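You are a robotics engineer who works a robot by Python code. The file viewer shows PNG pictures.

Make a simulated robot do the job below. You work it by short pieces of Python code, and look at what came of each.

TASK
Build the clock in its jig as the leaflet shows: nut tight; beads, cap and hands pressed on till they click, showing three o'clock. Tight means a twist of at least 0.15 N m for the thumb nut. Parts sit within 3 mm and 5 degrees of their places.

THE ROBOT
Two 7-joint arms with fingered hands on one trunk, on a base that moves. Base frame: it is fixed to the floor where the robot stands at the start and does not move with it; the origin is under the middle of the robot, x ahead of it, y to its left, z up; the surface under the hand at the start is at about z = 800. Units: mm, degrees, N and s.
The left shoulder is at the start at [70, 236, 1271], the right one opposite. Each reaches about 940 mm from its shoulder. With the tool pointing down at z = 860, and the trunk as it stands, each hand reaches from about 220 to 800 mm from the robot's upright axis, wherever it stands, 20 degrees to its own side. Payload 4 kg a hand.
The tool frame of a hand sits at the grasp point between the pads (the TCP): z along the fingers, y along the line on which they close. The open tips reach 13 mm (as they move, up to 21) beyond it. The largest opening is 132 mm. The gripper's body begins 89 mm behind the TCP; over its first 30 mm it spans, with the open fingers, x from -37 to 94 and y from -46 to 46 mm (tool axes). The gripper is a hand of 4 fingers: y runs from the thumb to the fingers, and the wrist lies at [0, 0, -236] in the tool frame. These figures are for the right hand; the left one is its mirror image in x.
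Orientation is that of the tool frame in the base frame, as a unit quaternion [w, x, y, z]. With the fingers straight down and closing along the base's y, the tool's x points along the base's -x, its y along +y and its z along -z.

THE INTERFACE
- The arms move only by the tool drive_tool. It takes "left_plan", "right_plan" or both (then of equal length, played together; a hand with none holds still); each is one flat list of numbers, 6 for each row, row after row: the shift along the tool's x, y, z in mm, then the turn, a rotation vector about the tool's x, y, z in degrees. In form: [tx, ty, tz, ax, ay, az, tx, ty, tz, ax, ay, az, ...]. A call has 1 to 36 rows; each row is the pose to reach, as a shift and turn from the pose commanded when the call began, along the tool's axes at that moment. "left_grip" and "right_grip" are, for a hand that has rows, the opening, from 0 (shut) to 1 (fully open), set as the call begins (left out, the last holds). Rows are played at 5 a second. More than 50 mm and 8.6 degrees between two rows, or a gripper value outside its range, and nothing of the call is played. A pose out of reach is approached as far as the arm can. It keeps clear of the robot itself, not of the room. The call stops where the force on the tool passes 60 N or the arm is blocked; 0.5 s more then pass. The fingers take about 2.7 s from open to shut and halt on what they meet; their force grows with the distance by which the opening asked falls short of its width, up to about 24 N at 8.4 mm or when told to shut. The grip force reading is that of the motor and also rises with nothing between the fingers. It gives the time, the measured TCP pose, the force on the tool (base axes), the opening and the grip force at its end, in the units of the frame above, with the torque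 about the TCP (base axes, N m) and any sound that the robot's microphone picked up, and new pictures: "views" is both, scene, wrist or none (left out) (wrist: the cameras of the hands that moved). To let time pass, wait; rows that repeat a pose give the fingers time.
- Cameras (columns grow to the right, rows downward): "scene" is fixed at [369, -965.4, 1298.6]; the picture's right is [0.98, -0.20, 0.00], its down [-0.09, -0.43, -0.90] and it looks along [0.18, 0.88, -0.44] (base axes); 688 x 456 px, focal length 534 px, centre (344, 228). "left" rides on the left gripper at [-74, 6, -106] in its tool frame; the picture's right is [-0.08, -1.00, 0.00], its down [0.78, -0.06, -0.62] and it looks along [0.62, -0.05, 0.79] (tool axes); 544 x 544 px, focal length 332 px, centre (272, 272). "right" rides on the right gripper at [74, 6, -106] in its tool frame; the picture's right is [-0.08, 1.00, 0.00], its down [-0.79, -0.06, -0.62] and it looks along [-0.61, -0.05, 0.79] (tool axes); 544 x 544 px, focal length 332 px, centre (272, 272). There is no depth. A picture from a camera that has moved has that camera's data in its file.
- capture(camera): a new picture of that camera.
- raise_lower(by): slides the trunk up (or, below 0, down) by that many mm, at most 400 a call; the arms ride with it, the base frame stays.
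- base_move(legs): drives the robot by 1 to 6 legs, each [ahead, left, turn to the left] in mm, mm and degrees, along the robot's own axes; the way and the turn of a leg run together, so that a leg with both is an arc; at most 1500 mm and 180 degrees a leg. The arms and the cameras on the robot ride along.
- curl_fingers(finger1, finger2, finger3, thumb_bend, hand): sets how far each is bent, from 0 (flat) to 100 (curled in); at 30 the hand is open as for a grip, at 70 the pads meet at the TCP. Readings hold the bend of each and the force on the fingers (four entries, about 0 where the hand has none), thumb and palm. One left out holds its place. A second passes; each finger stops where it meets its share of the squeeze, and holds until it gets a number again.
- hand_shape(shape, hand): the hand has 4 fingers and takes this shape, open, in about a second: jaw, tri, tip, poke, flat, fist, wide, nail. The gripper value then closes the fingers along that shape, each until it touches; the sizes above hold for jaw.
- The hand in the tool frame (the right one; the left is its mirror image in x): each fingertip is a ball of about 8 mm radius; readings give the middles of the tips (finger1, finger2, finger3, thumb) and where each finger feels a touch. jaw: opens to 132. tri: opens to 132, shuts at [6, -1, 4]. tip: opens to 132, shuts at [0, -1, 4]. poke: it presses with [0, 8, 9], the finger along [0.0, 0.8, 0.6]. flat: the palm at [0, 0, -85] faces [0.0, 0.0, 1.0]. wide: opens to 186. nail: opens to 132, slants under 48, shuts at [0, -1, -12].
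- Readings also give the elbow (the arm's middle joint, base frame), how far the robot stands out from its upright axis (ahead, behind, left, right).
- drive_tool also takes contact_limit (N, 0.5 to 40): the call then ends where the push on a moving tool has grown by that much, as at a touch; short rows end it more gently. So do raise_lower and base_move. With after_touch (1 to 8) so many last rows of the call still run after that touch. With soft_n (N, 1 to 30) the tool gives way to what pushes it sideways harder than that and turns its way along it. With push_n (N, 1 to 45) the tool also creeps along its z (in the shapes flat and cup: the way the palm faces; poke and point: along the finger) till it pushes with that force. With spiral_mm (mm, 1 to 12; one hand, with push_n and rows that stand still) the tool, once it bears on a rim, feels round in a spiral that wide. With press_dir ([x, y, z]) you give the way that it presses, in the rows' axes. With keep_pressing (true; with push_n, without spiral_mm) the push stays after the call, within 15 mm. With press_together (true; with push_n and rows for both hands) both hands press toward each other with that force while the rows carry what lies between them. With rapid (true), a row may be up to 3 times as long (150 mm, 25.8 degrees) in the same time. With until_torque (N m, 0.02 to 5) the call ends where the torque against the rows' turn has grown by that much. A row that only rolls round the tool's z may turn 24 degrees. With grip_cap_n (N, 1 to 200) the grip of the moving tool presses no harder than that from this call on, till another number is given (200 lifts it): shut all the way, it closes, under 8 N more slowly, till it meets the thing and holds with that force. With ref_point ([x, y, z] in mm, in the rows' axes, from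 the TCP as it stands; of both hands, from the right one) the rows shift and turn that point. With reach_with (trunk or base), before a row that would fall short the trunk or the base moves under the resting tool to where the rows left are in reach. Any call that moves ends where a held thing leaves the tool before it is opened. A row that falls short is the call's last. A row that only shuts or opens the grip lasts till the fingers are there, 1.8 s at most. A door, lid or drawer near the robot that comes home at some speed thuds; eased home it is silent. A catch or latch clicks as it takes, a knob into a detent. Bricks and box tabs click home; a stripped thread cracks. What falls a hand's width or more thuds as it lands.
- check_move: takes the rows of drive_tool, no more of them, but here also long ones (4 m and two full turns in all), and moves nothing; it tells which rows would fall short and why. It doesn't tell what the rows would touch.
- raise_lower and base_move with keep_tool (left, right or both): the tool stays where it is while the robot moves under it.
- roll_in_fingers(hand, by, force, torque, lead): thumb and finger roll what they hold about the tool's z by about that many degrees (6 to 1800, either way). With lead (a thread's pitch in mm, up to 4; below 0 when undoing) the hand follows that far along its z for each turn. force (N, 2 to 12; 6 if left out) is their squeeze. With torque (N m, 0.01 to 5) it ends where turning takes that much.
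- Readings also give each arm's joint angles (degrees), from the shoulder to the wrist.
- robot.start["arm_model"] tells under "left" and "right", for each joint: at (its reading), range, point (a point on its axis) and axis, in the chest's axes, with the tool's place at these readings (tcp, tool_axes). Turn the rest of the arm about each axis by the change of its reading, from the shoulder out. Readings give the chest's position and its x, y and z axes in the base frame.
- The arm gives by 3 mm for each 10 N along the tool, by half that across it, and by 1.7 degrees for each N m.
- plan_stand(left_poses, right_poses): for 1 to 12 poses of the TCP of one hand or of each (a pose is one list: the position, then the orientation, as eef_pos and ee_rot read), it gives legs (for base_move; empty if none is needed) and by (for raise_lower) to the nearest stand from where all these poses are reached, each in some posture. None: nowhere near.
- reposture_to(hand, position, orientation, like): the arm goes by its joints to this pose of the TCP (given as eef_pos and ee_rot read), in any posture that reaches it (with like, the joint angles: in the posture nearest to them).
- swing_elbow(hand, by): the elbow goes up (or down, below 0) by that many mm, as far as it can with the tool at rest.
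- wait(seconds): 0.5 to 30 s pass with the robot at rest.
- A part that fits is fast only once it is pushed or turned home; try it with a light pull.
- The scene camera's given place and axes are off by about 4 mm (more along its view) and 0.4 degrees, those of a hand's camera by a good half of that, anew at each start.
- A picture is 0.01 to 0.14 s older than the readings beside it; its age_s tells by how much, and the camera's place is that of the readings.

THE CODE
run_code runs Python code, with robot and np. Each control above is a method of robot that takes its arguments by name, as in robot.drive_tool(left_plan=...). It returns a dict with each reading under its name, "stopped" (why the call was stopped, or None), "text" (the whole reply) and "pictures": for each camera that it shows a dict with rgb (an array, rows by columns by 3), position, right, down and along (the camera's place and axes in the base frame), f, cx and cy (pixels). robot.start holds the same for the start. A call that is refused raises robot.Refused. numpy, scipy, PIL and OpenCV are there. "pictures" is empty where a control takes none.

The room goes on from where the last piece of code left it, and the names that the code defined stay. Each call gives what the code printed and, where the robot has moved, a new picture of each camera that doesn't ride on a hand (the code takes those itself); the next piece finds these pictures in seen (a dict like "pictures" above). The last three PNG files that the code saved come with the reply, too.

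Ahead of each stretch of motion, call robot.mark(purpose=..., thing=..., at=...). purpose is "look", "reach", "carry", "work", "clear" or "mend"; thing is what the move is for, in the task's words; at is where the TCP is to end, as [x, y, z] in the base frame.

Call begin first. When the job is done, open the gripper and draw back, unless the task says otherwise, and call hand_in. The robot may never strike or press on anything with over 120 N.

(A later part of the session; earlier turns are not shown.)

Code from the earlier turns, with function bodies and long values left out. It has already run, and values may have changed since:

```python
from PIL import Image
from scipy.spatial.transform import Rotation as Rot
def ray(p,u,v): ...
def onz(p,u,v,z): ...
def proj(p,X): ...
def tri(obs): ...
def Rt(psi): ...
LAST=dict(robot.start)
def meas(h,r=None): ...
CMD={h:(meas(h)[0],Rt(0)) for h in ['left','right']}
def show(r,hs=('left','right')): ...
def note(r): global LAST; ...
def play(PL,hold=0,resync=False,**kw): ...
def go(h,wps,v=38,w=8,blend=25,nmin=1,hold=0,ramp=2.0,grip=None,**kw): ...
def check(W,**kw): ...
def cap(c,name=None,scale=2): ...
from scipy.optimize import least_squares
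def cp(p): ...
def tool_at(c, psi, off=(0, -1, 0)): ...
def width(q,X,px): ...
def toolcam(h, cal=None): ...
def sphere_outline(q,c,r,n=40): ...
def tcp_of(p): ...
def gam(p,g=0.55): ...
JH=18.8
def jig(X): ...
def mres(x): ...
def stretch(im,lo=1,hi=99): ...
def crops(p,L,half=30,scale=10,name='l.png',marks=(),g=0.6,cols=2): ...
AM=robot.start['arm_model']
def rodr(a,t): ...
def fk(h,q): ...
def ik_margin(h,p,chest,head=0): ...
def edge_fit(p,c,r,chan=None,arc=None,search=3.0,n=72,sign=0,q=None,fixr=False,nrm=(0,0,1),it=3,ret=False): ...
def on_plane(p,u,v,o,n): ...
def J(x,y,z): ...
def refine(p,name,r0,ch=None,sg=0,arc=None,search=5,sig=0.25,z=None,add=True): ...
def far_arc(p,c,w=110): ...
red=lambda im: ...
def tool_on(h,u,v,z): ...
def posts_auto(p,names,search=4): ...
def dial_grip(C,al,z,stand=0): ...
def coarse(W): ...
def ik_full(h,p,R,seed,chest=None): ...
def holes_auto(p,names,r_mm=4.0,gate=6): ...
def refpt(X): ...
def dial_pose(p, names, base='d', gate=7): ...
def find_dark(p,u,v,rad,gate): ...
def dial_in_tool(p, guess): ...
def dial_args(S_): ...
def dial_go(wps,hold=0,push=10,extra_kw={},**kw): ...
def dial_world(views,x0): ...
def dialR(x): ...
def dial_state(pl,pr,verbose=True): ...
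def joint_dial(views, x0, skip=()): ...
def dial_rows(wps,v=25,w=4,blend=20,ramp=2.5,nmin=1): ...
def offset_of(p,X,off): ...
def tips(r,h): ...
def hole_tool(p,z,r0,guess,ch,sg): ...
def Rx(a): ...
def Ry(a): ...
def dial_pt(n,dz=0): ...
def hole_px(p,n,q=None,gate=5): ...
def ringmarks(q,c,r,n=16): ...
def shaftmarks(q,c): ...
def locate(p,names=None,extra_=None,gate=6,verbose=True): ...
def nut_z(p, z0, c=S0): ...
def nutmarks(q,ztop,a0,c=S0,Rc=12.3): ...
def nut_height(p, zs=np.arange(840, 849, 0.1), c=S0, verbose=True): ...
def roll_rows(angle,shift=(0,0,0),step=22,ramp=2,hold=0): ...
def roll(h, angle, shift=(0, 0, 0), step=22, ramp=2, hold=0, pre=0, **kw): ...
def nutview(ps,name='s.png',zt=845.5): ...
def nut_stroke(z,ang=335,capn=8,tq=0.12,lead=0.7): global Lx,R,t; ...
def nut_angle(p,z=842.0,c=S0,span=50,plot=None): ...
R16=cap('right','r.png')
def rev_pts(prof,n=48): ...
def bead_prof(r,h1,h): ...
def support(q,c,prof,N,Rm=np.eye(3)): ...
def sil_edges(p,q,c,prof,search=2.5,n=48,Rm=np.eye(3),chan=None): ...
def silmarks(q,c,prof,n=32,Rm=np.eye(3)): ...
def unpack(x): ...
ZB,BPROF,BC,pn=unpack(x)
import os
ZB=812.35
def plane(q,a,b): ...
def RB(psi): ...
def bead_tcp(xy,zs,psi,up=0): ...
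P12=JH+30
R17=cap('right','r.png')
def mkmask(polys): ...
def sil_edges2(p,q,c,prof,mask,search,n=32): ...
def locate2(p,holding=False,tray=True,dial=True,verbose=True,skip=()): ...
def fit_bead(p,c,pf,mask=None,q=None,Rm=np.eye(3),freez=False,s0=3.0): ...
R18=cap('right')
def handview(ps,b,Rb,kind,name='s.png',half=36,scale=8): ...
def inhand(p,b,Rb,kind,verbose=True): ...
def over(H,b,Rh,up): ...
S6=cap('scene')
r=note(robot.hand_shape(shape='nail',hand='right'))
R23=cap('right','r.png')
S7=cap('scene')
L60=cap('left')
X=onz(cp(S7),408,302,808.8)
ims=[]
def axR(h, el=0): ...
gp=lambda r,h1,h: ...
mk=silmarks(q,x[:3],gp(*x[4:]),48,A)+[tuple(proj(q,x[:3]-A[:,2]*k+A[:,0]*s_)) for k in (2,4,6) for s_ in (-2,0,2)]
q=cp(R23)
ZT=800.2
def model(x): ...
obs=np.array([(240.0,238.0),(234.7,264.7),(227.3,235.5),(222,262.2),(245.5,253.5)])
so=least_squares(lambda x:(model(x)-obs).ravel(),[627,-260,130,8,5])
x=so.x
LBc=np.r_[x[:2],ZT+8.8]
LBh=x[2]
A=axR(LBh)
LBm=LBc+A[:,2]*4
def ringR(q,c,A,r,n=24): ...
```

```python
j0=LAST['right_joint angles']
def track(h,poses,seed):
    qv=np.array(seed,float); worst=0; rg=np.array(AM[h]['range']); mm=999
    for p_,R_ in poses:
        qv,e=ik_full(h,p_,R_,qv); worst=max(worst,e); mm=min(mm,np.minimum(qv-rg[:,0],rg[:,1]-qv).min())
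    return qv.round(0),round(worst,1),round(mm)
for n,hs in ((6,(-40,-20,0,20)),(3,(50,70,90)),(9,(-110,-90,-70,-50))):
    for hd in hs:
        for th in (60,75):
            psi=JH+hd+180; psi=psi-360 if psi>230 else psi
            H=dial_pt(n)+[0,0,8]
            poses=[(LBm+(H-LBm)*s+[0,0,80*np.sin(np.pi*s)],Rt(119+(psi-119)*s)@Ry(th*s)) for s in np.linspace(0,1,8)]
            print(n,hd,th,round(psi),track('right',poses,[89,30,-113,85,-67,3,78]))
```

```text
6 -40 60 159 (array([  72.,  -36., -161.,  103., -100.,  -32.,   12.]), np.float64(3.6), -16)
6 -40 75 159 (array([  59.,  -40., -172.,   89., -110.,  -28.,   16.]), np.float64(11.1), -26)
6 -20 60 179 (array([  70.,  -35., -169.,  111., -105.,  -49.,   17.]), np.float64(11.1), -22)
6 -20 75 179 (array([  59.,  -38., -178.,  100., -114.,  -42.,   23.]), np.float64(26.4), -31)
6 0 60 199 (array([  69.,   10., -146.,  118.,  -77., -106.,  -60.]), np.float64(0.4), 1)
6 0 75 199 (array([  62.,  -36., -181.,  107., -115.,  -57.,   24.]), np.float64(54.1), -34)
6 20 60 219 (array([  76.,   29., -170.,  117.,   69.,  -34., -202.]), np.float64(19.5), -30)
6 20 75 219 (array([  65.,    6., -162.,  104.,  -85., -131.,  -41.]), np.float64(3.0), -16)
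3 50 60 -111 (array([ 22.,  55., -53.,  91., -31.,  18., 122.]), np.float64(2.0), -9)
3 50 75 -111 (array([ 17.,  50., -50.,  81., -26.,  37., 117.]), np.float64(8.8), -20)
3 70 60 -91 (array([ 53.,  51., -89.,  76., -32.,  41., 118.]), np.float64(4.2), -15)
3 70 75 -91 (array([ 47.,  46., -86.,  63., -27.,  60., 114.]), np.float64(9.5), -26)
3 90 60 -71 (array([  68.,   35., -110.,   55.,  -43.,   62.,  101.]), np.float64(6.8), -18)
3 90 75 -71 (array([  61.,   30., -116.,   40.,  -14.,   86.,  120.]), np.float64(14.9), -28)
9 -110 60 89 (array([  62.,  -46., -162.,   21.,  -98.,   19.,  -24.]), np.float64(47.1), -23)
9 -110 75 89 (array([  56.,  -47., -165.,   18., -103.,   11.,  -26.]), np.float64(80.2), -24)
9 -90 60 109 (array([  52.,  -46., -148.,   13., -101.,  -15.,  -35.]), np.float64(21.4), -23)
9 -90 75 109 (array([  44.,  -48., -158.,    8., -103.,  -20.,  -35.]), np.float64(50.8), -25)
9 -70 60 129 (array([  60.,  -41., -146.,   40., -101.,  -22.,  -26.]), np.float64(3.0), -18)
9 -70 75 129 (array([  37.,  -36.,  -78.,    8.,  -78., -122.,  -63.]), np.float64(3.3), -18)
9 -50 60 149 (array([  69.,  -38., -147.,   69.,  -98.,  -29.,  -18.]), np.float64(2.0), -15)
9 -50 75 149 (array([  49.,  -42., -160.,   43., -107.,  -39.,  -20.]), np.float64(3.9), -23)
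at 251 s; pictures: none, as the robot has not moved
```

```python
for hd in (-80,-90,-60):
    for th in (45,60,70,80):
        psi=JH+hd+180; H=np.r_[BC['g0'],822]
        poses=[(LBm+(H-LBm)*s+[0,0,60*np.sin(np.pi*s)],Rt(119+(psi-119)*s)@Rx(-4*s)@Ry(th*s)) for s in np.linspace(0,1,8)]
        print(hd,th,round(psi),track('right',poses,[89,30,-113,85,-67,3,78]))
# leaflet plane from features seen in two right-camera pictures
import cv2
def match(pa,pb,region):
    sift=cv2.SIFT_create(); ga=[cv2.resize(cv2.cvtColor(p['rgb'],cv2.COLOR_RGB2GRAY),None,fx=2,fy=2,interpolation=cv2.INTER_CUBIC) for p in (pa,pb)]
    (ka,da),(kb,db)=[sift.detectAndCompute(g,None) for g in ga]; M=cv2.BFMatcher().knnMatch(da,db,k=2); out=[]
    for m,n in M:
        if m.distance<0.75*n.distance:
            a=np.array(ka[m.queryIdx].pt)/2+.25; b=np.array(kb[m.trainIdx].pt)/2+.25
            X,e=tri([(cp(pa),*a),(cp(pb),*b)])
            if max(e)<0.6 and region(jig(X)): out.append(jig(X))
    return np.array(out)
P=np.vstack([m for m in (match(R23,pb,lambda X:110<X[0]<300 and X[2]>805) for pb in (R16,R17,R18)) if len(m)]); print(len(P))
so=least_squares(lambda x:P[:,0]-(x[0]+(P[:,2]-830)*x[1]+(P[:,1]+120)*x[2]),[135,0.57,0],loss='cauchy',f_scale=0.5); print(so.x,np.median(np.abs(so.fun)),P.min(0),P.max(0))
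```

```text
-80 45 119 (array([  81.,   27., -132.,   86.,  -75.,  -40.,  -48.]), np.float64(0.1), 9)
-80 60 119 (array([  76.,   13., -143.,   77.,  -85.,  -41.,  -30.]), np.float64(0.3), -1)
-80 70 119 (array([  70.,    5., -148.,   67.,  -91.,  -41.,  -23.]), np.float64(0.5), -7)
-80 80 119 (array([  61.,   -0., -152.,   52.,  -96.,  -42.,  -21.]), np.float64(0.9), -12)
-90 45 109 (array([  82.,   22., -135.,   79.,  -77.,  -29.,  -41.]), np.float64(0.1), 7)
-90 60 109 (array([  76.,    9., -143.,   68.,  -85.,  -30.,  -30.]), np.float64(0.2), -1)
-90 70 109 (array([  68.,    2., -147.,   56.,  -91.,  -31.,  -27.]), np.float64(0.4), -7)
-90 80 109 (array([  58.,   -3., -147.,   36.,  -95.,  -38.,  -31.]), np.float64(0.8), -11)
-60 45 139 (array([  42.,   55.,  -77.,  100.,  -42.,  -73., -125.]), np.float64(0.0), 16)
-60 60 139 (array([  62.,   47., -114.,   98.,  -35.,  -84., -107.]), np.float64(0.2), 7)
-60 70 139 (array([  70.,   15., -147.,   81.,  -91.,  -67.,  -23.]), np.float64(1.1), -7)
-60 80 139 (array([  63.,    5., -157.,   68.,  -99.,  -62.,   -9.]), np.float64(2.1), -15)
101
[ 1.35360773e+02  5.79476018e-01 -4.51889244e-04] 0.682147923367296 [ 112.62 -211.65  807.  ] [181.17 -18.23 908.2 ]
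at 251 s; pictures: none, as the robot has not moved
```

```python
qt=toolcam('right')
def atx(u,v,x): o,d=ray(qt,u/2,v/2); return o+d*((x-o[0])/d[0])
for nm,(u,v) in {'IP disc':(340,508),'MCP disc':(148,633),'DIP disc':(760,472),'PIP disc':(910,600)}.items(): print(nm,atx(u,v,11).round(1),atx(u,v,9).round(1))
TH=[(385,458),(322,478),(300,495),(284,522),(205,585),(120,600),(80,630),(63,665),(75,710),(55,850),(30,1030)]
for uv in TH: print(uv,atx(*uv,0).round(1),atx(*uv,6).round(1),atx(*uv,11).round(1))
def leaf_clear(X): Xj=np.array([jig(x) for x in np.atleast_2d(X)]); return (135.4+0.579*(Xj[:,2]-830)-Xj[:,0])*0.865
for dpsi in (0,10,20,-20):
  for lean in (2,0,-3):
    R_=Rt(LBh+dpsi)@Rx(-lean); t_=tool_at(LBm+[0,0,0.8],R_,(0,-0.8,4.0))
    print(dpsi,lean,[round(float(min(leaf_clear(t_+R_@(atx(*uv,9)*[s,1,1]))[0] for s in (1,-1))),1) for uv in TH], [jig(t_+R_@np.array(v_)).round(0) for v_ in [(23,103,-12),(-23,103,-12),(23,88,-1),(-23,88,-1)]] if lean==0 else '')
```

```text
IP disc [ 11.  -31.8 -17.1] [  9.  -33.1 -14.1]
MCP disc [ 11.  -50.9 -43.7] [  9.  -52.8 -41.6]
DIP disc [ 11.   36.  -14.1] [  9.  37. -11.]
PIP disc [ 11.   46.4 -44.9] [  9.   47.8 -42.9]
(385, 458) [  0.  -33.5  17.2] [  6.  -30.1   6.8] [ 11.  -27.3  -2. ]
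(322, 478) [  0.  -45.4  10.7] [  6.  -41.    0.8] [ 11.  -37.4  -7.4]
(300, 495) [  0.  -48.2   4.8] [  6.  -43.6  -4.6] [ 11.  -39.8 -12.5]
(284, 522) [  0.  -48.6  -4.2] [  6.  -44.  -12.9] [ 11.  -40.1 -20.1]
(205, 585) [  0.  -56.8 -21.4] [  6.  -51.5 -28.5] [ 11.  -47.  -34.5]
(120, 600) [  0.  -70.2 -24. ] [  6.  -63.7 -31. ] [ 11.  -58.3 -36.7]
(80, 630) [  0.  -73.3 -30.7] [  6.  -66.5 -37.1] [ 11.  -60.9 -42.4]
(63, 665) [  0.  -71.7 -38.1] [  6.  -65.1 -43.9] [ 11.  -59.6 -48.6]
(75, 710) [  0.  -64.9 -46.8] [  6.  -58.8 -51.8] [ 11.  -53.8 -55.9]
(55, 850) [  0.  -55.6 -67. ] [  6.  -50.4 -70.2] [ 11.  -46.  -72.9]
(30, 1030) [  0.  -47.5 -84.4] [  6.  -43.  -86.1] [ 11.  -39.2 -87.6]
0 2 [4.3, -2.0, -1.7, 1.7, 2.5, -6.5, -6.1, -1.9, 6.9, 22.2, 35.4] 
0 0 [4.9, -1.1, -0.6, 3.0, 4.4, -4.4, -3.7, 0.7, 9.6, 25.2, 38.8] [array([  -7., -165.,  826.]), array([ -16., -120.,  826.]), array([   7., -162.,  815.]), array([  -1., -117.,  815.])]
0 -3 [5.7, 0.3, 1.1, 5.1, 7.3, -1.0, -0.1, 4.6, 13.6, 29.9, 43.9] 
10 2 [4.1, -1.8, -1.4, 2.0, 3.2, -5.4, -4.9, -0.7, 7.8, 22.8, 35.8] 
10 0 [4.7, -0.9, -0.3, 3.3, 5.0, -3.3, -2.5, 1.8, 10.4, 25.8, 39.1] [array([   1., -181.,  826.]), array([ -15., -138.,  826.]), array([  15., -176.,  815.]), array([  -1., -133.,  815.])]
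10 -3 [5.5, 0.5, 1.3, 5.3, 7.9, -0.1, 1.0, 5.6, 14.4, 30.3, 44.0] 
20 2 [4.7, -0.5, 0.0, 3.5, 5.1, -2.7, -2.0, 2.1, 10.3, 24.8, 37.4] 
20 0 [5.2, 0.3, 1.1, 4.7, 6.9, -0.7, 0.3, 4.5, 12.8, 27.6, 40.4] [array([  13., -196.,  826.]), array([ -11., -156.,  826.]), array([  26., -188.,  815.]), array([   2., -149.,  815.])]
20 -3 [6.1, 1.7, 2.7, 6.7, 9.6, 2.4, 3.7, 8.1, 16.5, 31.8, 45.0] 
-20 2 [4.4, -2.0, -1.7, 1.7, 2.5, -6.5, -6.1, -1.9, 6.9, 22.2, 35.4] 
-20 0 [4.9, -1.1, -0.6, 3.0, 4.4, -4.4, -3.7, 0.7, 9.6, 25.3, 38.8] [array([ -16., -129.,  826.]), array([ -8., -84., 826.]), array([  -1., -131.,  815.]), array([  7., -86., 815.])]
-20 -3 [5.8, 0.3, 1.1, 5.1, 7.3, -1.1, -0.1, 4.6, 13.6, 29.9, 43.9]
at 251 s; pictures: none, as the robot has not moved
```

```python
RP=Rt(LBh)@Rx(1.0); A=axR(LBh)
cP=LBc+A[:,2]*5.2; ydir=RP[:,1]*[1,1,0]
tP=tool_at(np.r_[cP[:2]+ydir[:2]*13.0,ZT+10.3],RP,(0,-0.8,4.5)); print(tP,jig(tP))
t,R=tcp_of(R23); CMD['right']=(t,RB(P12))
robot.mark(purpose='mend',thing='gold bead',at=list(map(float,tP)))
r=note(robot.hand_shape(shape='tip',hand='right'))
r=go('right',[(tP+ydir*6+[0,0,62],RP),(tP+[0,0,26],RP)],v=14,w=8,blend=15,grip=48/132,grip_cap_n=200); tips(r,'right')
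R24=cap('right','r.png'); t,R=locate2(R24); print(t,tP+[0,0,26]-t)
q=cp(R24); crops(R24,[tuple(proj(q,LBm))],30,14,'s.png',marks=ringR(q,LBc,A,8.8)+ringR(q,LBc+A[:,2]*8.3,A,8.8),cols=1,g=0.7)
```

```text
[ 618.06148926 -270.55101071  814.9853527 ] [  77.22 -127.43  814.99]
t 255.8 stopped: None {}
  right pos [ 618.6 -270.4  840.4] dcmd [ 0.5  0.2 -0.6] yaw 119.2 z [ 0.012 -0.003 -1.   ] F [0.1, -0.8, 0.6] M [0.0, -0.02, 0.01] w 47.9 g 0.0
   ["right joints allow a turn about the tool's z of: [250.0, -120.0]"]
  tips [[22.3, 99.1, -10.1], [-0.2, 30.7, 5.2], [-22.4, 103.4, -12.7], [0.2, -34.6, 4.0]] forces [0.0, 0.1, 0.1, 0.0, 0.0, 0.0] touch None mean None
pic 105 right
locate 105 [-0.44  0.   -0.1   0.02  0.04 -0.3 ] {'w4': 0.4, 'w7': 0.7} {1: 0.1, 2: 0.2, 10: 0.1, 11: 0.1, 12: 0.1}
[ 618.32477036 -270.5472448   840.16679057] [-0.26328111 -0.00376591  0.81856214]
at 256 s; pictures: scene, r.png, s.png
```

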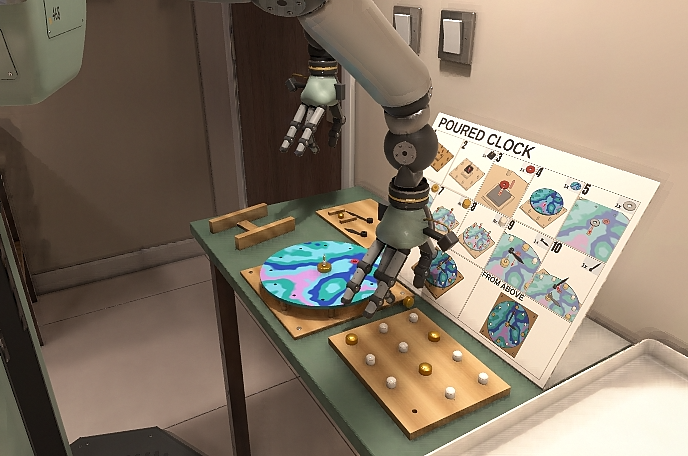

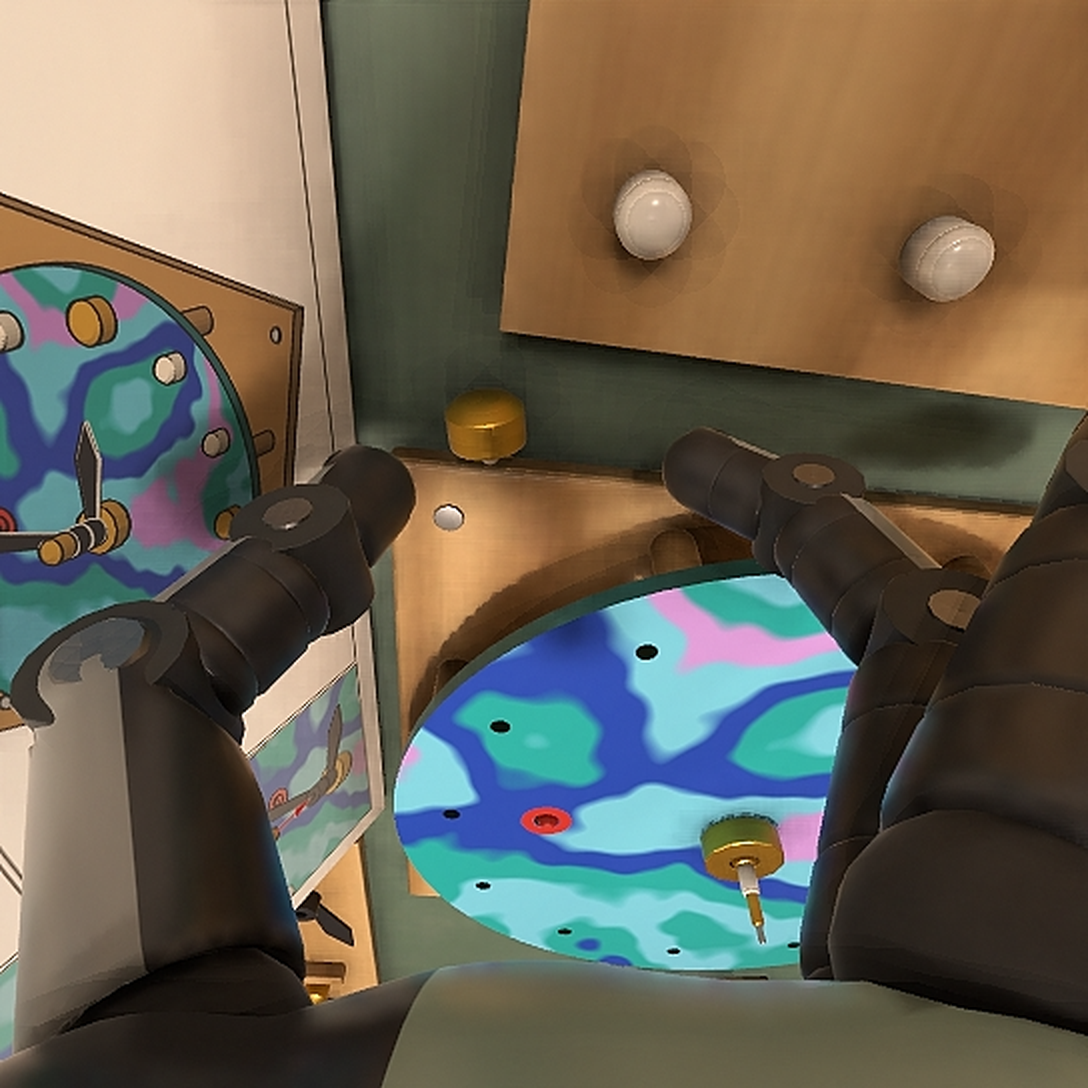

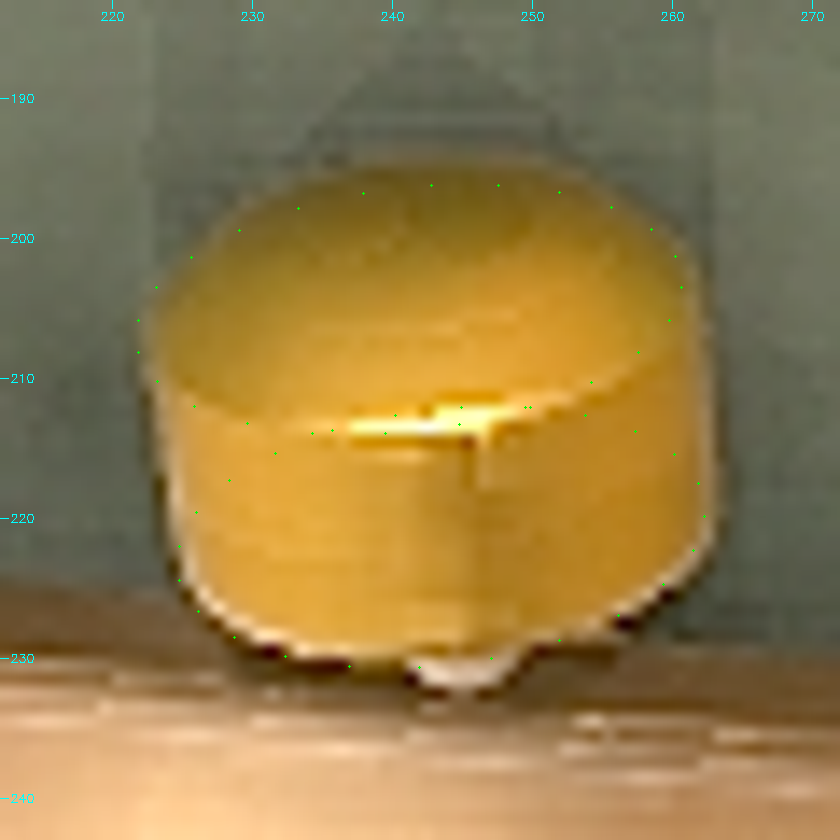

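```python
CMD['right']=(t,RP)
r=go('right',[(tP+[0,0,16],None),(tP+[0,0,-2],None)],v=3.5,blend=4,contact_limit=2.5); tips(r,'right')
R25=cap('right','r.png'); t,R=locate2(R25); print(t,tP-t)
q=cp(R25); crops(R25,[tuple(proj(q,LBm))],40,12,'s.png',marks=ringR(q,LBc,A,8.8)+ringR(q,LBc+A[:,2]*8.3,A,8.8),cols=1,g=0.7)
```

```text
t 258.0 stopped: None {}
  right pos [ 617.3 -271.7  814.4] dcmd [-0.8 -1.1  1.4] yaw 119.2 z [ 0.012 -0.003 -1.   ] F [-0.5, 0.8, 1.5] M [0.0, 0.01, -0.01] w 48.2 g 0.0
   ["right joints allow a turn about the tool's z of: [260.0, -120.0]"]
  tips [[22.3, 99.1, -10.1], [0.0, 31.9, 5.6], [-22.4, 103.4, -12.7], [0.2, -34.6, 4.0]] forces [0.0, 1.3, 0.0, 0.0, 0.0, 0.1] touch [None, [-1.5, 32.2, 13.7], None, None] mean None
pic 106 right
locate 106 [ 0.01 -0.32  0.11 -0.03  0.22 -0.16] {'w4': 0.55, 'w7': 0.62} {1: 0.0, 2: 0.1, 12: 0.1}
[ 617.83849947 -271.65106224  814.25779972] [0.22298979 1.10005153 0.72755299]
at 258 s; pictures: scene, r.png, s.png
```

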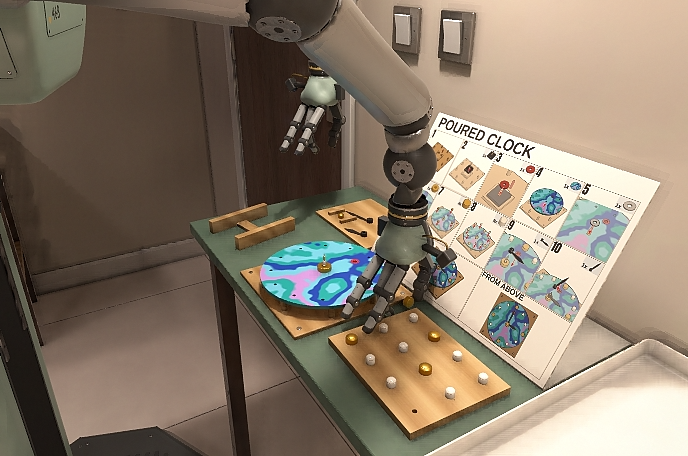

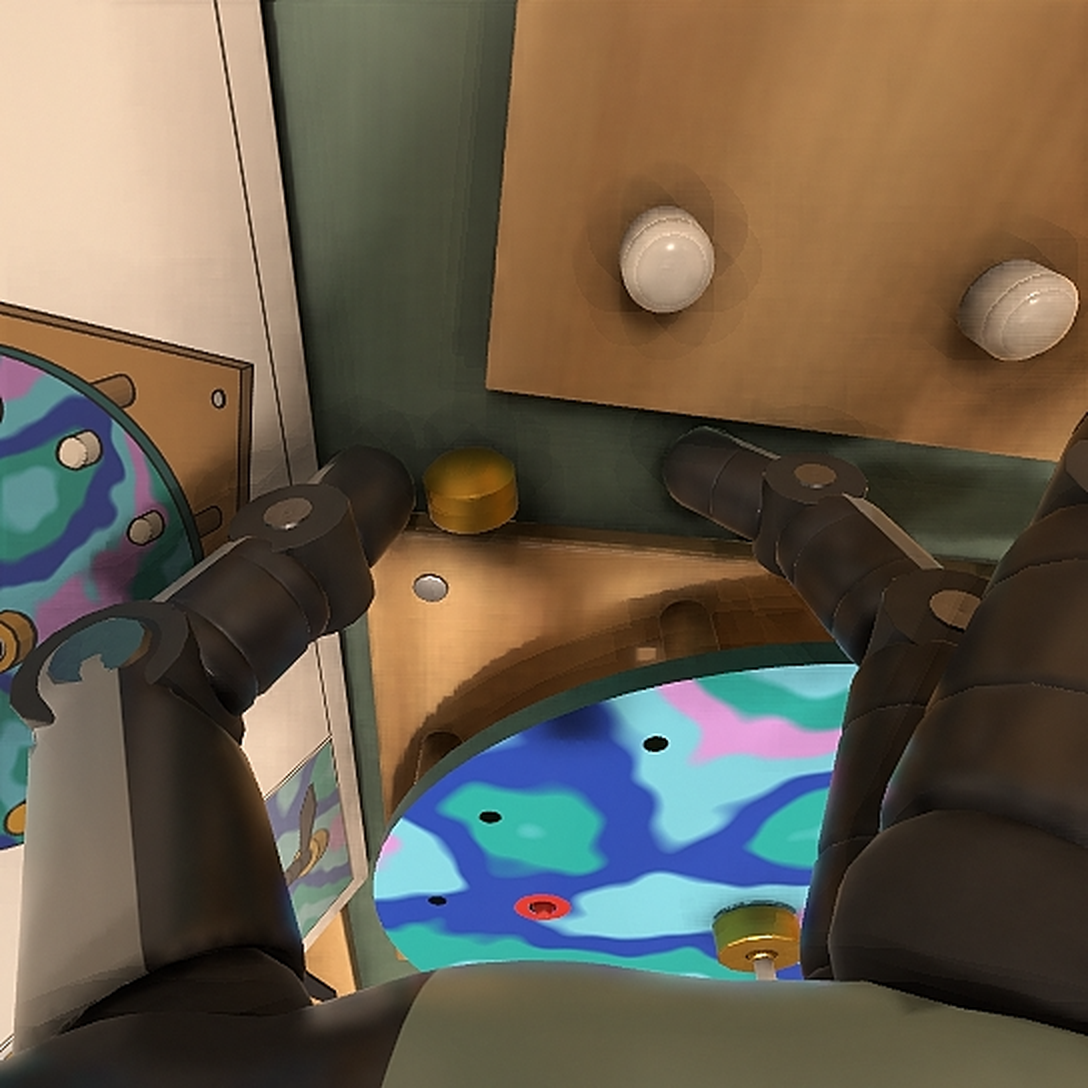

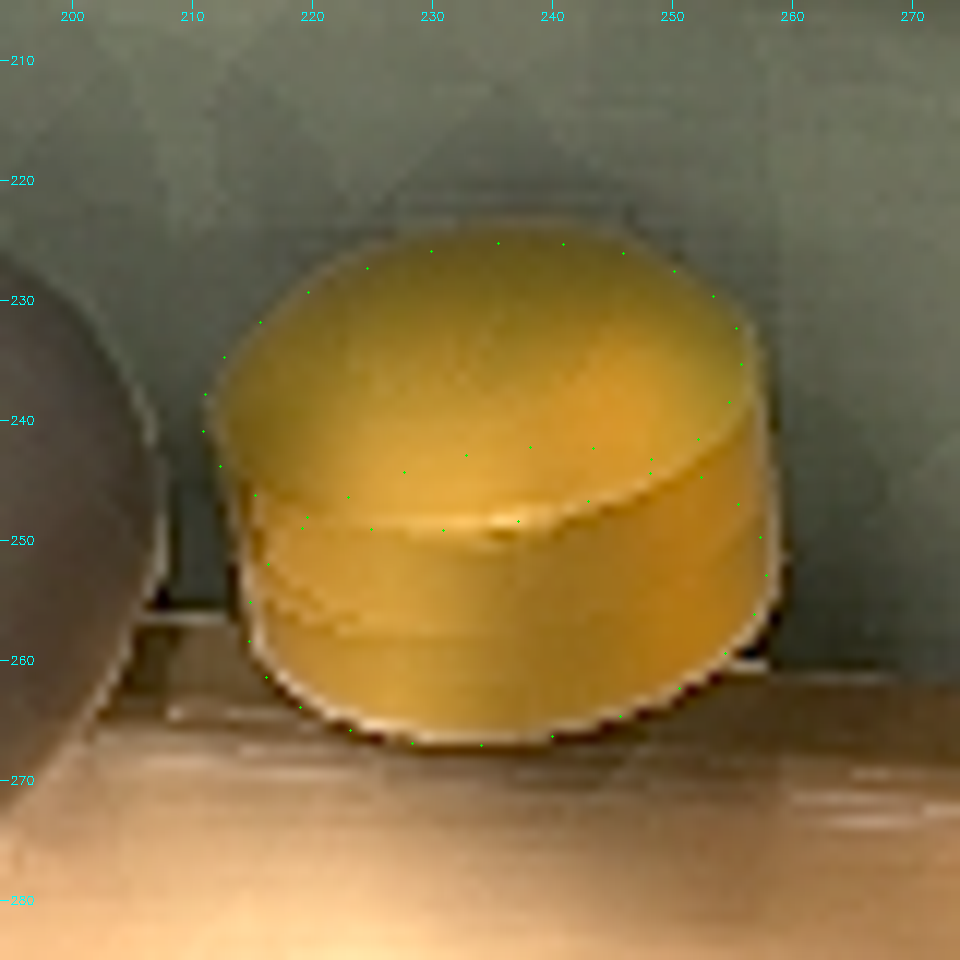

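```python
CMD['right']=(t,RP); RP2=Rt(LBh)@Rx(-1.0)
t2=np.r_[tP[:2]-A[:2,2]*0.3,814.2]
PL={'right':[(t2+[0,0,0.2],RP)]*4+[(t2,Rt(LBh)),(t2,RP2),(t2,RP2)]}
r=play(PL,right_grip=23/132,grip_cap_n=4); tips(r,'right')
R26=cap('right','r.png'); t,R=locate2(R26); print(t,t2-t)
```

```text
t 259.5 stopped: stopped in row 6 (right hand): the held thing left the tool; the commanded pose is now the measured one {}
  right pos [ 616.5 -270.6  814.4] dcmd [0. 0. 0.] yaw 118.9 z [ 0.008 -0.002 -1.   ] F [-1.5, 0.8, 2.7] M [-0.14, 0.16, -0.03] w 22.3 g 4.1
   ["right joints allow a turn about the tool's z of: [260.0, -120.0]", 'stopped in row 6 (right hand): the held thing left the tool; the commanded pose is now the measured one']
  tips [[22.7, 93.1, -3.5], [-0.3, 15.1, 3.2], [-23.5, 90.3, -2.8], [0.4, -19.0, 1.5]] forces [2.3, 0.7, 0.0, 0.0, 0.7, 0.0] touch [[22.5, 93.1, 2.3], [-0.4, 7.1, 4.2], None, [-0.2, -9.3, 3.1]] mean None
pic 107 right
locate 107 [ 0.04 -0.24  0.61 -0.02  0.18 -0.07] {'w4': 0.55, 'w7': 0.64} {1: 0.1, 2: 0.1, 12: 0.0}
[ 617.16396381 -270.98983346  814.23053384] [ 0.75164346  0.70096478 -0.03053384]
at 259 s; pictures: scene, r.png
```

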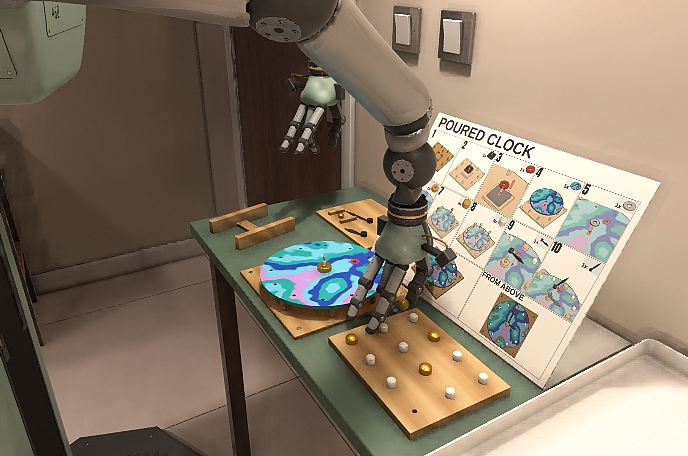

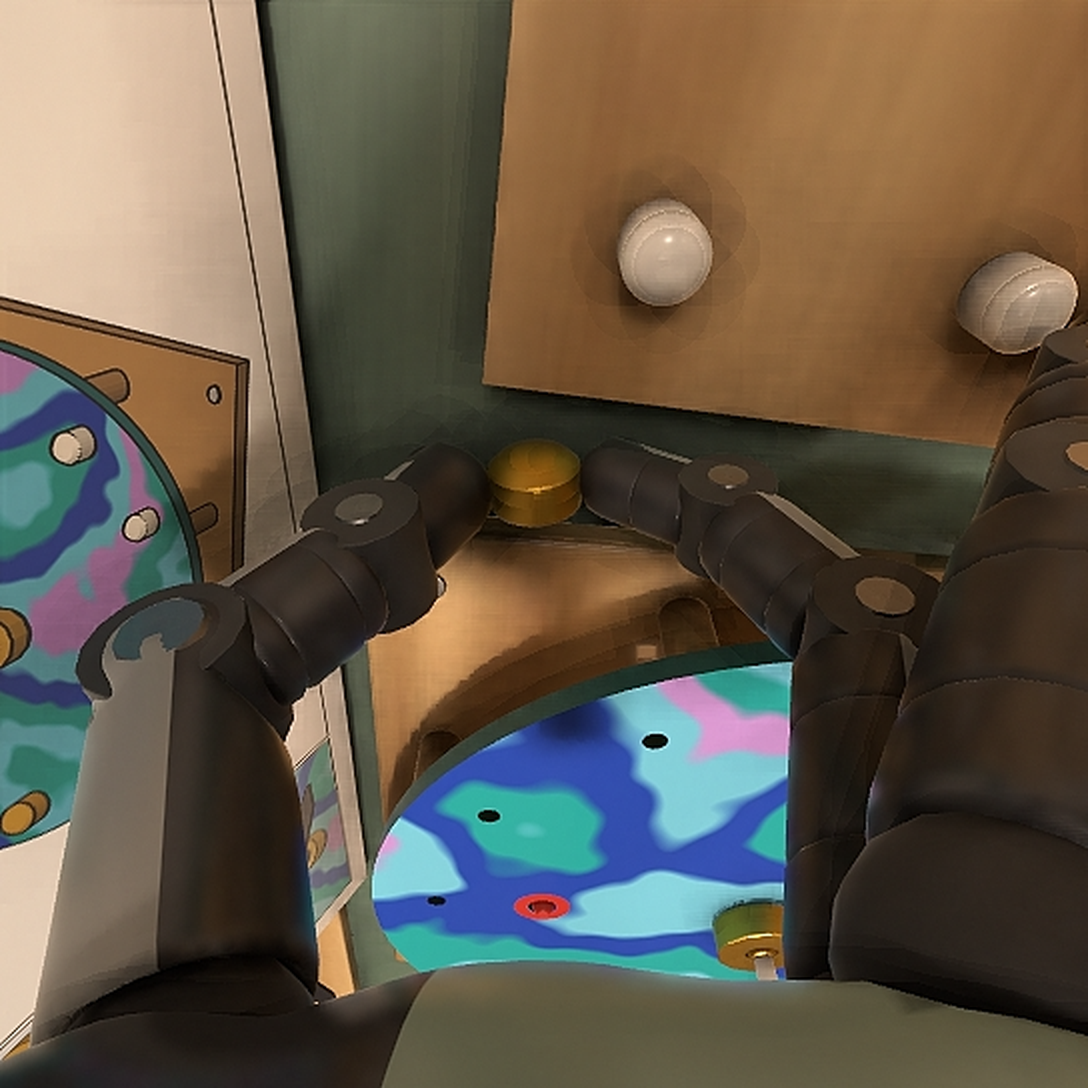

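```python
RP3=Rt(LBh)@Rx(-2.0); CMD['right']=(t,meas('right')[1])
t3=np.r_[t[:2]+[0.3,0.3],811.6]
r=go('right',[(t3,RP3)],v=1.2,w=1,ramp=1,hold=1); tips(r,'right')
R27=cap('right'); t,R=locate2(R27); print(t,t3-t)
r=go('right',[(t3,RP3)],hold=3,grip=0.0,grip_cap_n=5); tips(r,'right')
R28=cap('right','r.png'); t,R=locate2(R28,holding=True); print(t,t3-t)
ims=[]
for p in (R26,R27,R28):
    crops(p,[(266,240)],40,6,'/tmp/t.png',cols=1,g=0.6); ims.append(np.array(Image.open('/tmp/t.png')))
Image.fromarray(np.hstack(ims)).save('s.png'); os.remove('/tmp/t.png')
```

```text
t 260.5 stopped: stopped in row 3 (right hand): the held thing left the tool; the commanded pose is now the measured one {}
  right pos [ 618.2 -270.4  814. ] dcmd [0. 0. 0.] yaw 119.1 z [ 0.006 -0.006 -1.   ] F [-0.3, -0.3, 1.5] M [0.02, 0.03, -0.04] w 22.4 g 0.1
   ["right joints allow a turn about the tool's z of: [260.0, -120.0]", 'stopped in row 3 (right hand): the held thing left the tool; the commanded pose is now the measured one']
  tips [[22.7, 97.5, -7.7], [-0.7, 19.2, 5.9], [-22.4, 101.2, -11.3], [0.6, -20.2, 4.1]] forces [0.0, 0.5, 0.0, 0.0, 1.3, 0.0] touch [None, [-4.9, 17.8, 14.4], None, [-6.1, -23.5, 14.3]] mean None
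pic 108 right
locate 108 [-0.66 -0.32 -0.37 -0.    0.26 -0.03] {'w4': 0.65, 'w7': 0.63} {1: 0.0, 2: 0.1, 12: 0.1}
[ 618.27091859 -270.39574821  813.98304028] [-0.80695478 -0.29408524 -2.38304028]
t 262.0 stopped: None {}
  right pos [ 619.8 -268.5  813.8] dcmd [2.3 2.2 2.2] yaw 118.9 z [-0.024 -0.014 -1.   ] F [2.3, 1.4, 6.0] M [0.06, -0.15, -0.01] w 16.0 g 5.2
   ["right joints allow a turn about the tool's z of: [260.0, -120.0]"]
  tips [[23.8, 90.6, -1.9], [0.3, 13.9, 5.4], [-22.7, 92.2, -4.0], [-0.6, -17.7, 3.6]] forces [0.3, 3.7, 0.0, 0.0, 10.6, 0.0] touch [[23.3, 90.6, 5.0], [0.4, 8.3, 5.4], None, [0.4, -15.9, 10.9]] mean [2.52, 0.94, 6.9]
pic 109 right
locate 109 [ 0.87  0.46  1.2  -0.02  0.23 -0.33] {'w7': 0.56} {1: 0.1, 2: 0.3, 12: 0.1}
[ 619.62670353 -268.83432122  814.27236343] [-2.16273972 -1.85551223 -2.67236343]
at 262 s; pictures: scene, r.png, s.png
```

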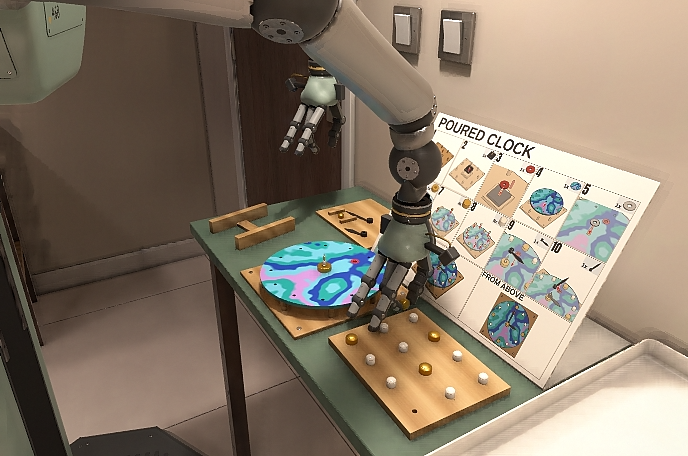

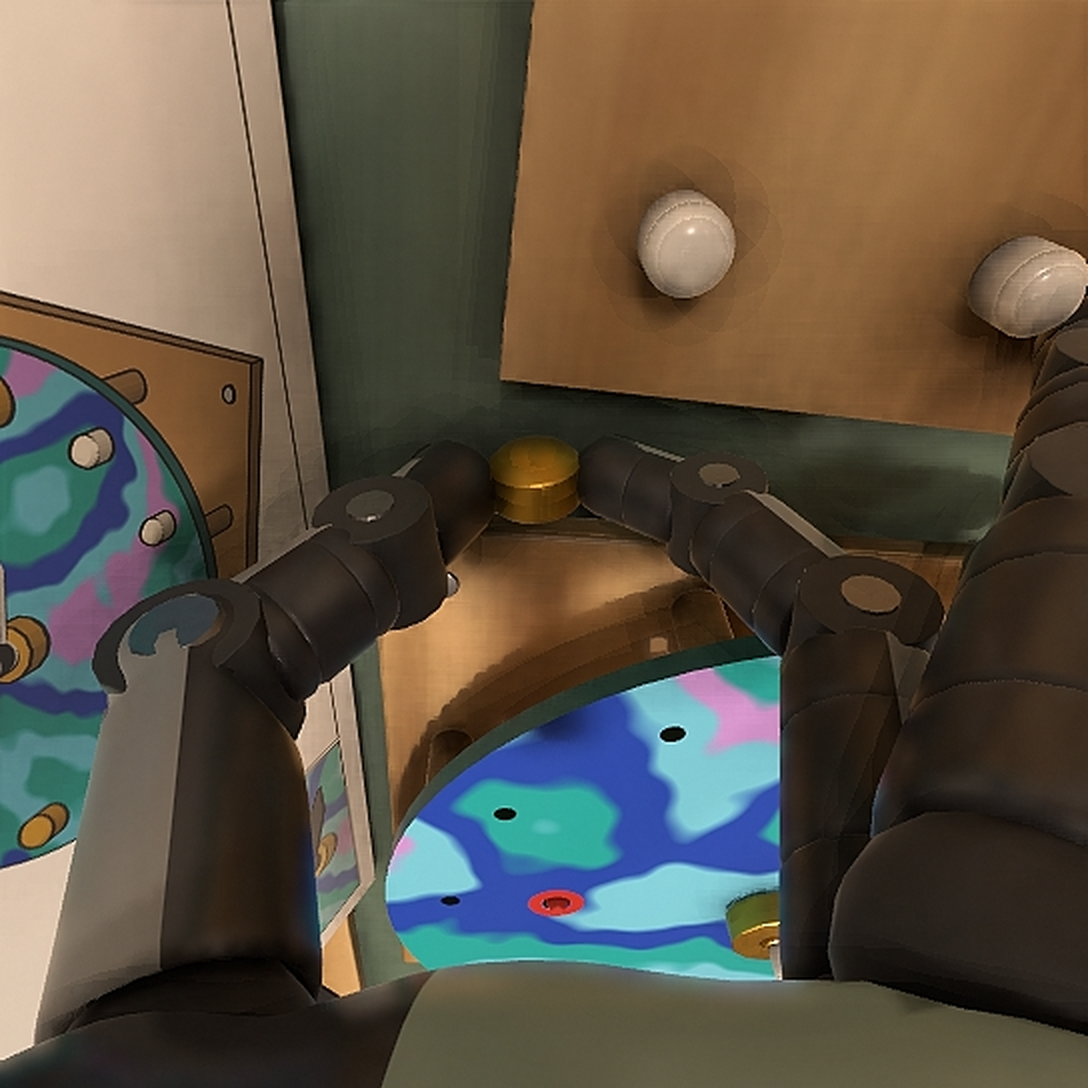

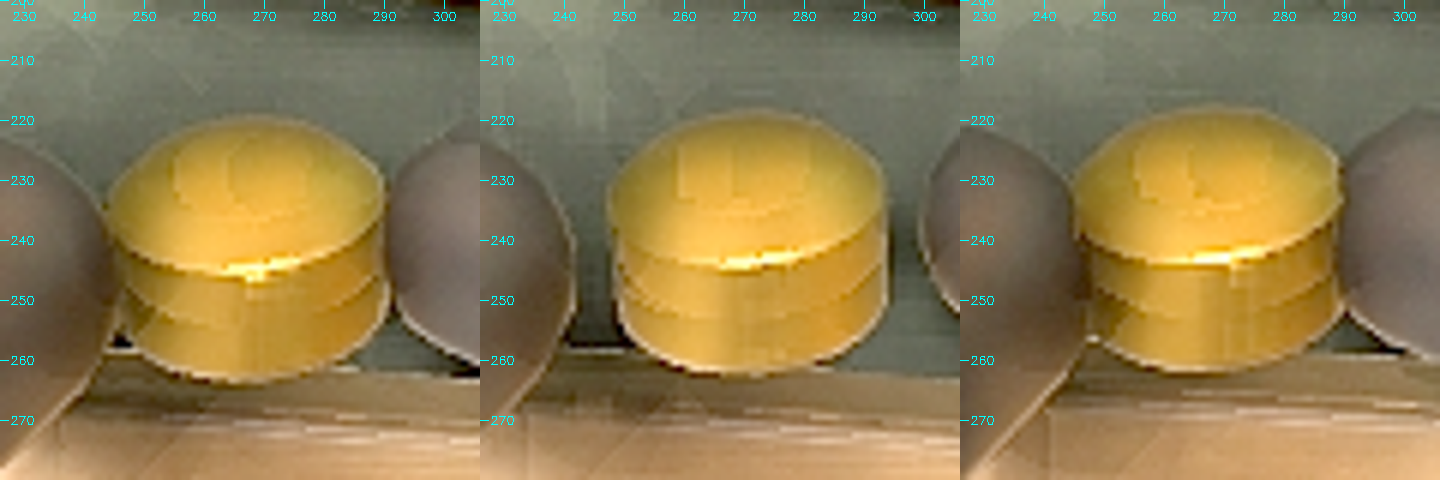

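```python
r=go('right',[(t3+ydir*6+[0,0,10],None),(t3+ydir*10+[0,0,27],None)],v=5,blend=4,ramp=1.5); tips(r,'right')
R29=cap('right','r.png'); t,R=locate2(R29,holding=True); print(t)
crops(R29,[(266,240)],36,14,'s.png',cols=1,g=0.6)
```

```text
t 264.2 stopped: None {}
  right pos [ 607.8 -275.1  838.1] dcmd [-0.9  0.5 -0.5] yaw 118.9 z [-0.03  -0.015 -0.999] F [1.1, -0.6, 0.2] M [-0.01, -0.02, -0.02] w 14.9 g 4.8
   ["right joints allow a turn about the tool's z of: [250.0, -120.0]"]
  tips [[22.4, 81.7, 0.7], [0.3, 13.9, 5.4], [-23.5, 91.0, -1.7], [-0.3, -16.9, 3.1]] forces [0.0, 4.3, 0.0, 0.1, 4.2, 0.0] touch [None, [0.5, 8.2, 5.8], None, [-0.2, -9.7, 4.0]] mean None
pic 110 right
locate 110 [-0.21 -0.37  1.15  0.06  0.22 -0.14] {'w4': 0.87, 'w7': 0.78} {1: 0.1, 2: 0.1, 11: 0.1, 12: 0.1}
[ 608.74269648 -274.63548433  838.45687176]
at 264 s; pictures: scene, r.png, s.png
```

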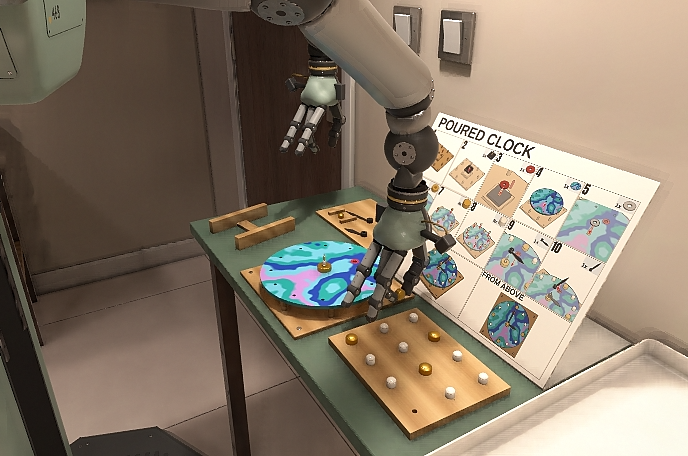

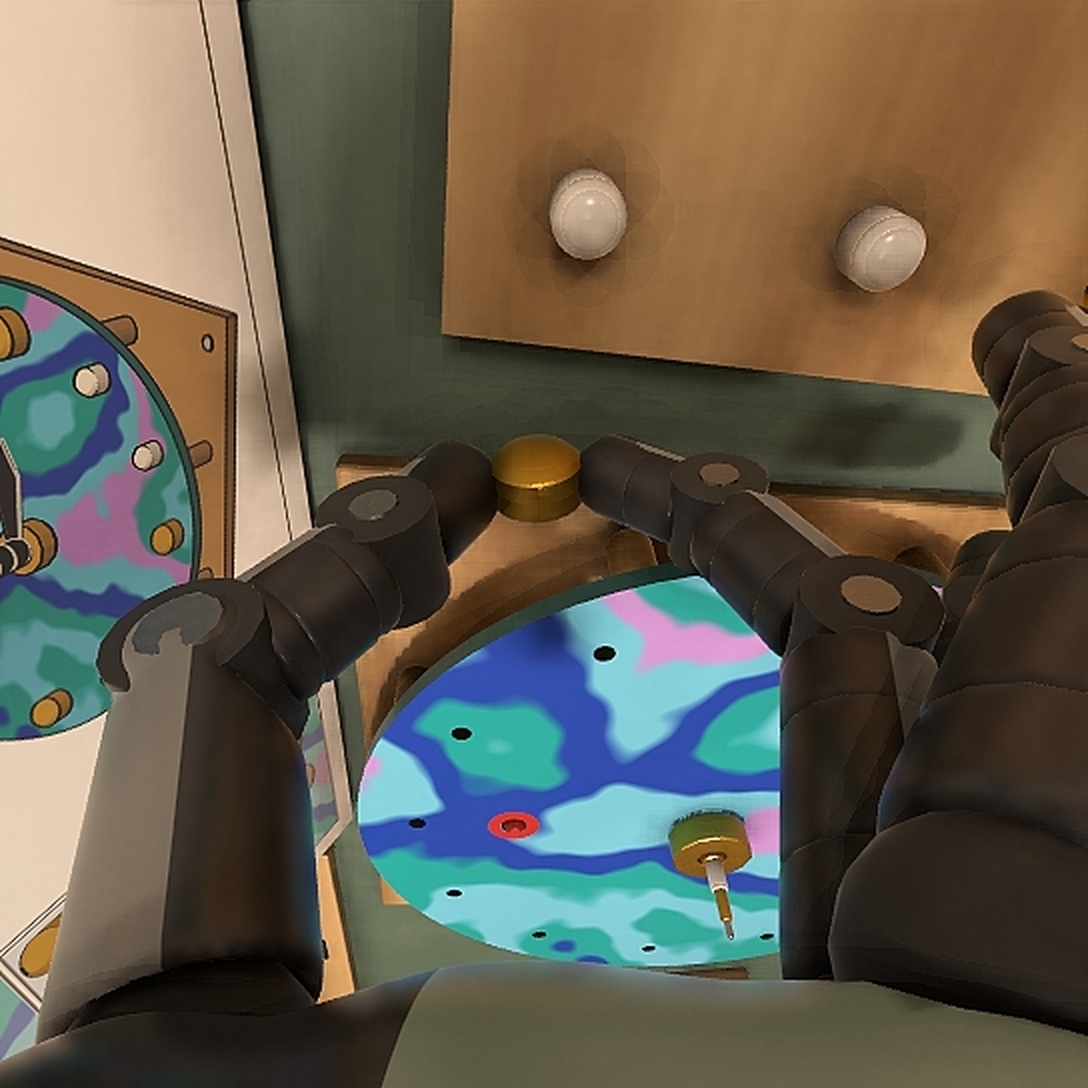

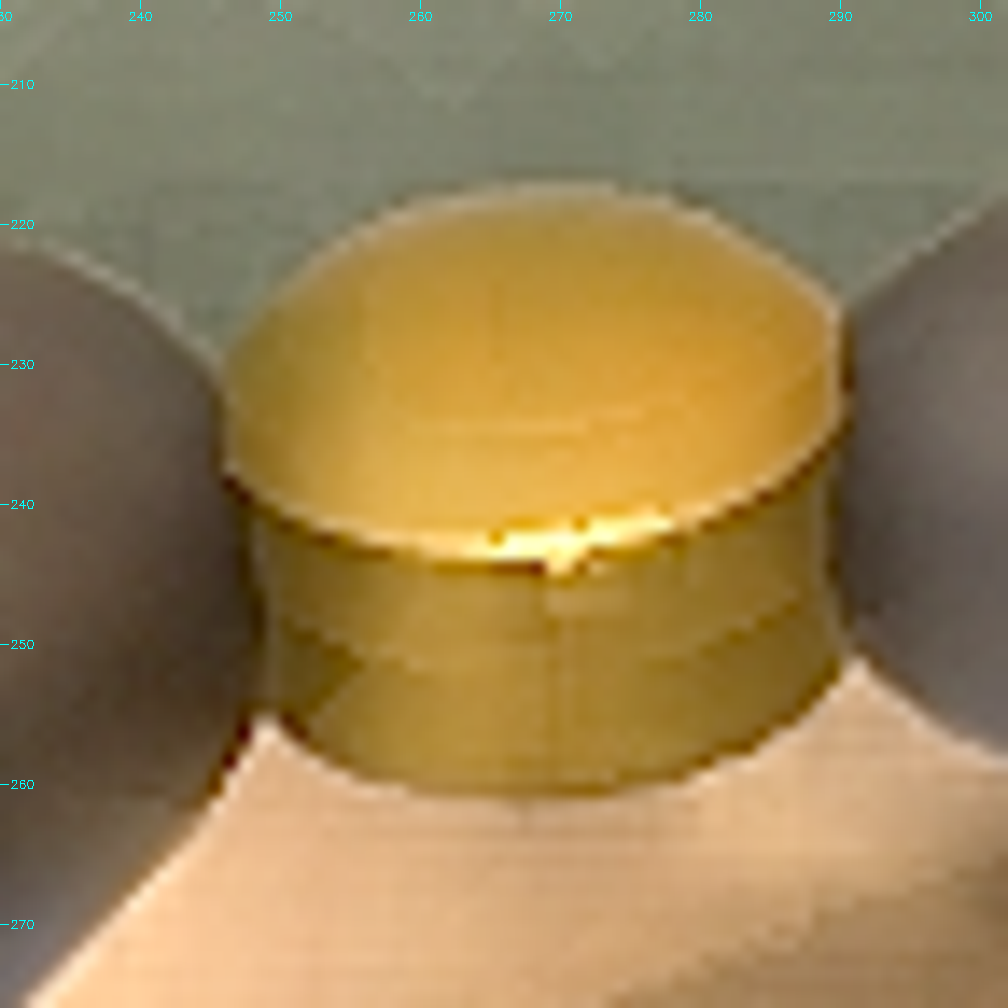

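```python
qt=toolcam('right')
def beadR(a,b):
    z=Rot.from_euler('zy',[a,b],degrees=True).apply([1,0,0]); y=np.cross(z,[0,0,1.]); y/=np.linalg.norm(y); return np.c_[y,np.cross(z,y),z]
def ring_res(q,c,Rm,r,pts):
    P=np.array(ringR(q,c,Rm,r,720)); return np.array([np.linalg.norm(P-p_,axis=1).min() for p_ in pts])
def fit_side(top,bot,z0=5.3):
    f=lambda x:np.r_[ring_res(qt,x[:3]+beadR(*x[3:5])[:,2]*8.3,beadR(*x[3:5]),8.8,top),ring_res(qt,x[:3],beadR(*x[3:5]),8.8,bot),(x[2]-z0)/2,x[4]/15]
    so=least_squares(f,[-4.5,-1.3,z0,0,0],diff_step=None,x_scale=1,method='trf',jac='3-point',loss='soft_l1'); 
    from scipy.optimize import minimize
    so2=minimize(lambda x:(f(x)**2).sum(),so.x,method='Nelder-Mead',options=dict(xatol=1e-3,fatol=1e-4,maxiter=4000)); print(so2.x.round(2),f(so2.x).round(2)); return so2.x
xs=fit_side([(246.5,237.5),(252,241.3),(260,243.6),(268,244.2),(276,243),(284,239),(289.7,234)],[(250,255.5),(255,259),(262,260.7),(270,261),(278,259.7),(285,256.5),(290,252)])
bS,RS=xs[:3],beadR(*xs[3:5])
crops(R29,[(266,240)],36,14,'s.png',cols=1,g=0.6,marks=ringR(qt,bS,RS,8.8,48)+ringR(qt,bS+RS[:,2]*8.3,RS,8.8,48))
HG=np.r_[BC['g0'],ZB]
for psi in (119,130,140):
    RT_=Rt(psi)@Rx(-2)@Ry(55); CMD['right']=(t,RP3)
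    tH=HG+[0,0,26]-RT_@(bS-RS[:,2]*5.5)
    print(psi,tH.round(1),'bead axis',(RT_@RS[:,2]).round(2))
    check({'right':[(t+[-5,-20,18],None),(tH+[0,0,6],RT_),(tH,RT_)]},v=14,w=5)
```

```text
[-3.48 -0.88  5.18  0.26  4.52] [ 0.34  0.08  0.17  0.15  0.29  0.19  0.23  0.21  0.14  0.31  0.37  0.14
  0.03  0.26 -0.06  0.3 ]
119 [ 560.7 -500.5  848.9] bead axis [ 0.27 -0.43  0.86]
20 rows: every row is in reach
right fingertips at the last pose, as now bent (base frame): [[496.0, -553.0, 870.0], [550.0, -512.0, 847.0], [473.0, -532.0, 835.0], [576.0, -495.0, 847.0]]
130 [ 560.9 -500.5  848.9] bead axis [ 0.35 -0.37  0.86]
20 rows: every row is in reach
right fingertips at the last pose, as now bent (base frame): [[507.0, -564.0, 870.0], [552.0, -513.0, 847.0], [481.0, -549.0, 835.0], [575.0, -492.0, 847.0]]
140 [ 561.  -500.5  848.9] bead axis [ 0.4  -0.31  0.86]
20 rows: every row is in reach
right fingertips at the last pose, as now bent (base frame): [[519.0, -572.0, 870.0], [555.0, -515.0, 847.0], [491.0, -562.0, 835.0], [574.0, -490.0, 847.0]]
at 264 s; pictures: scene, s.png
```

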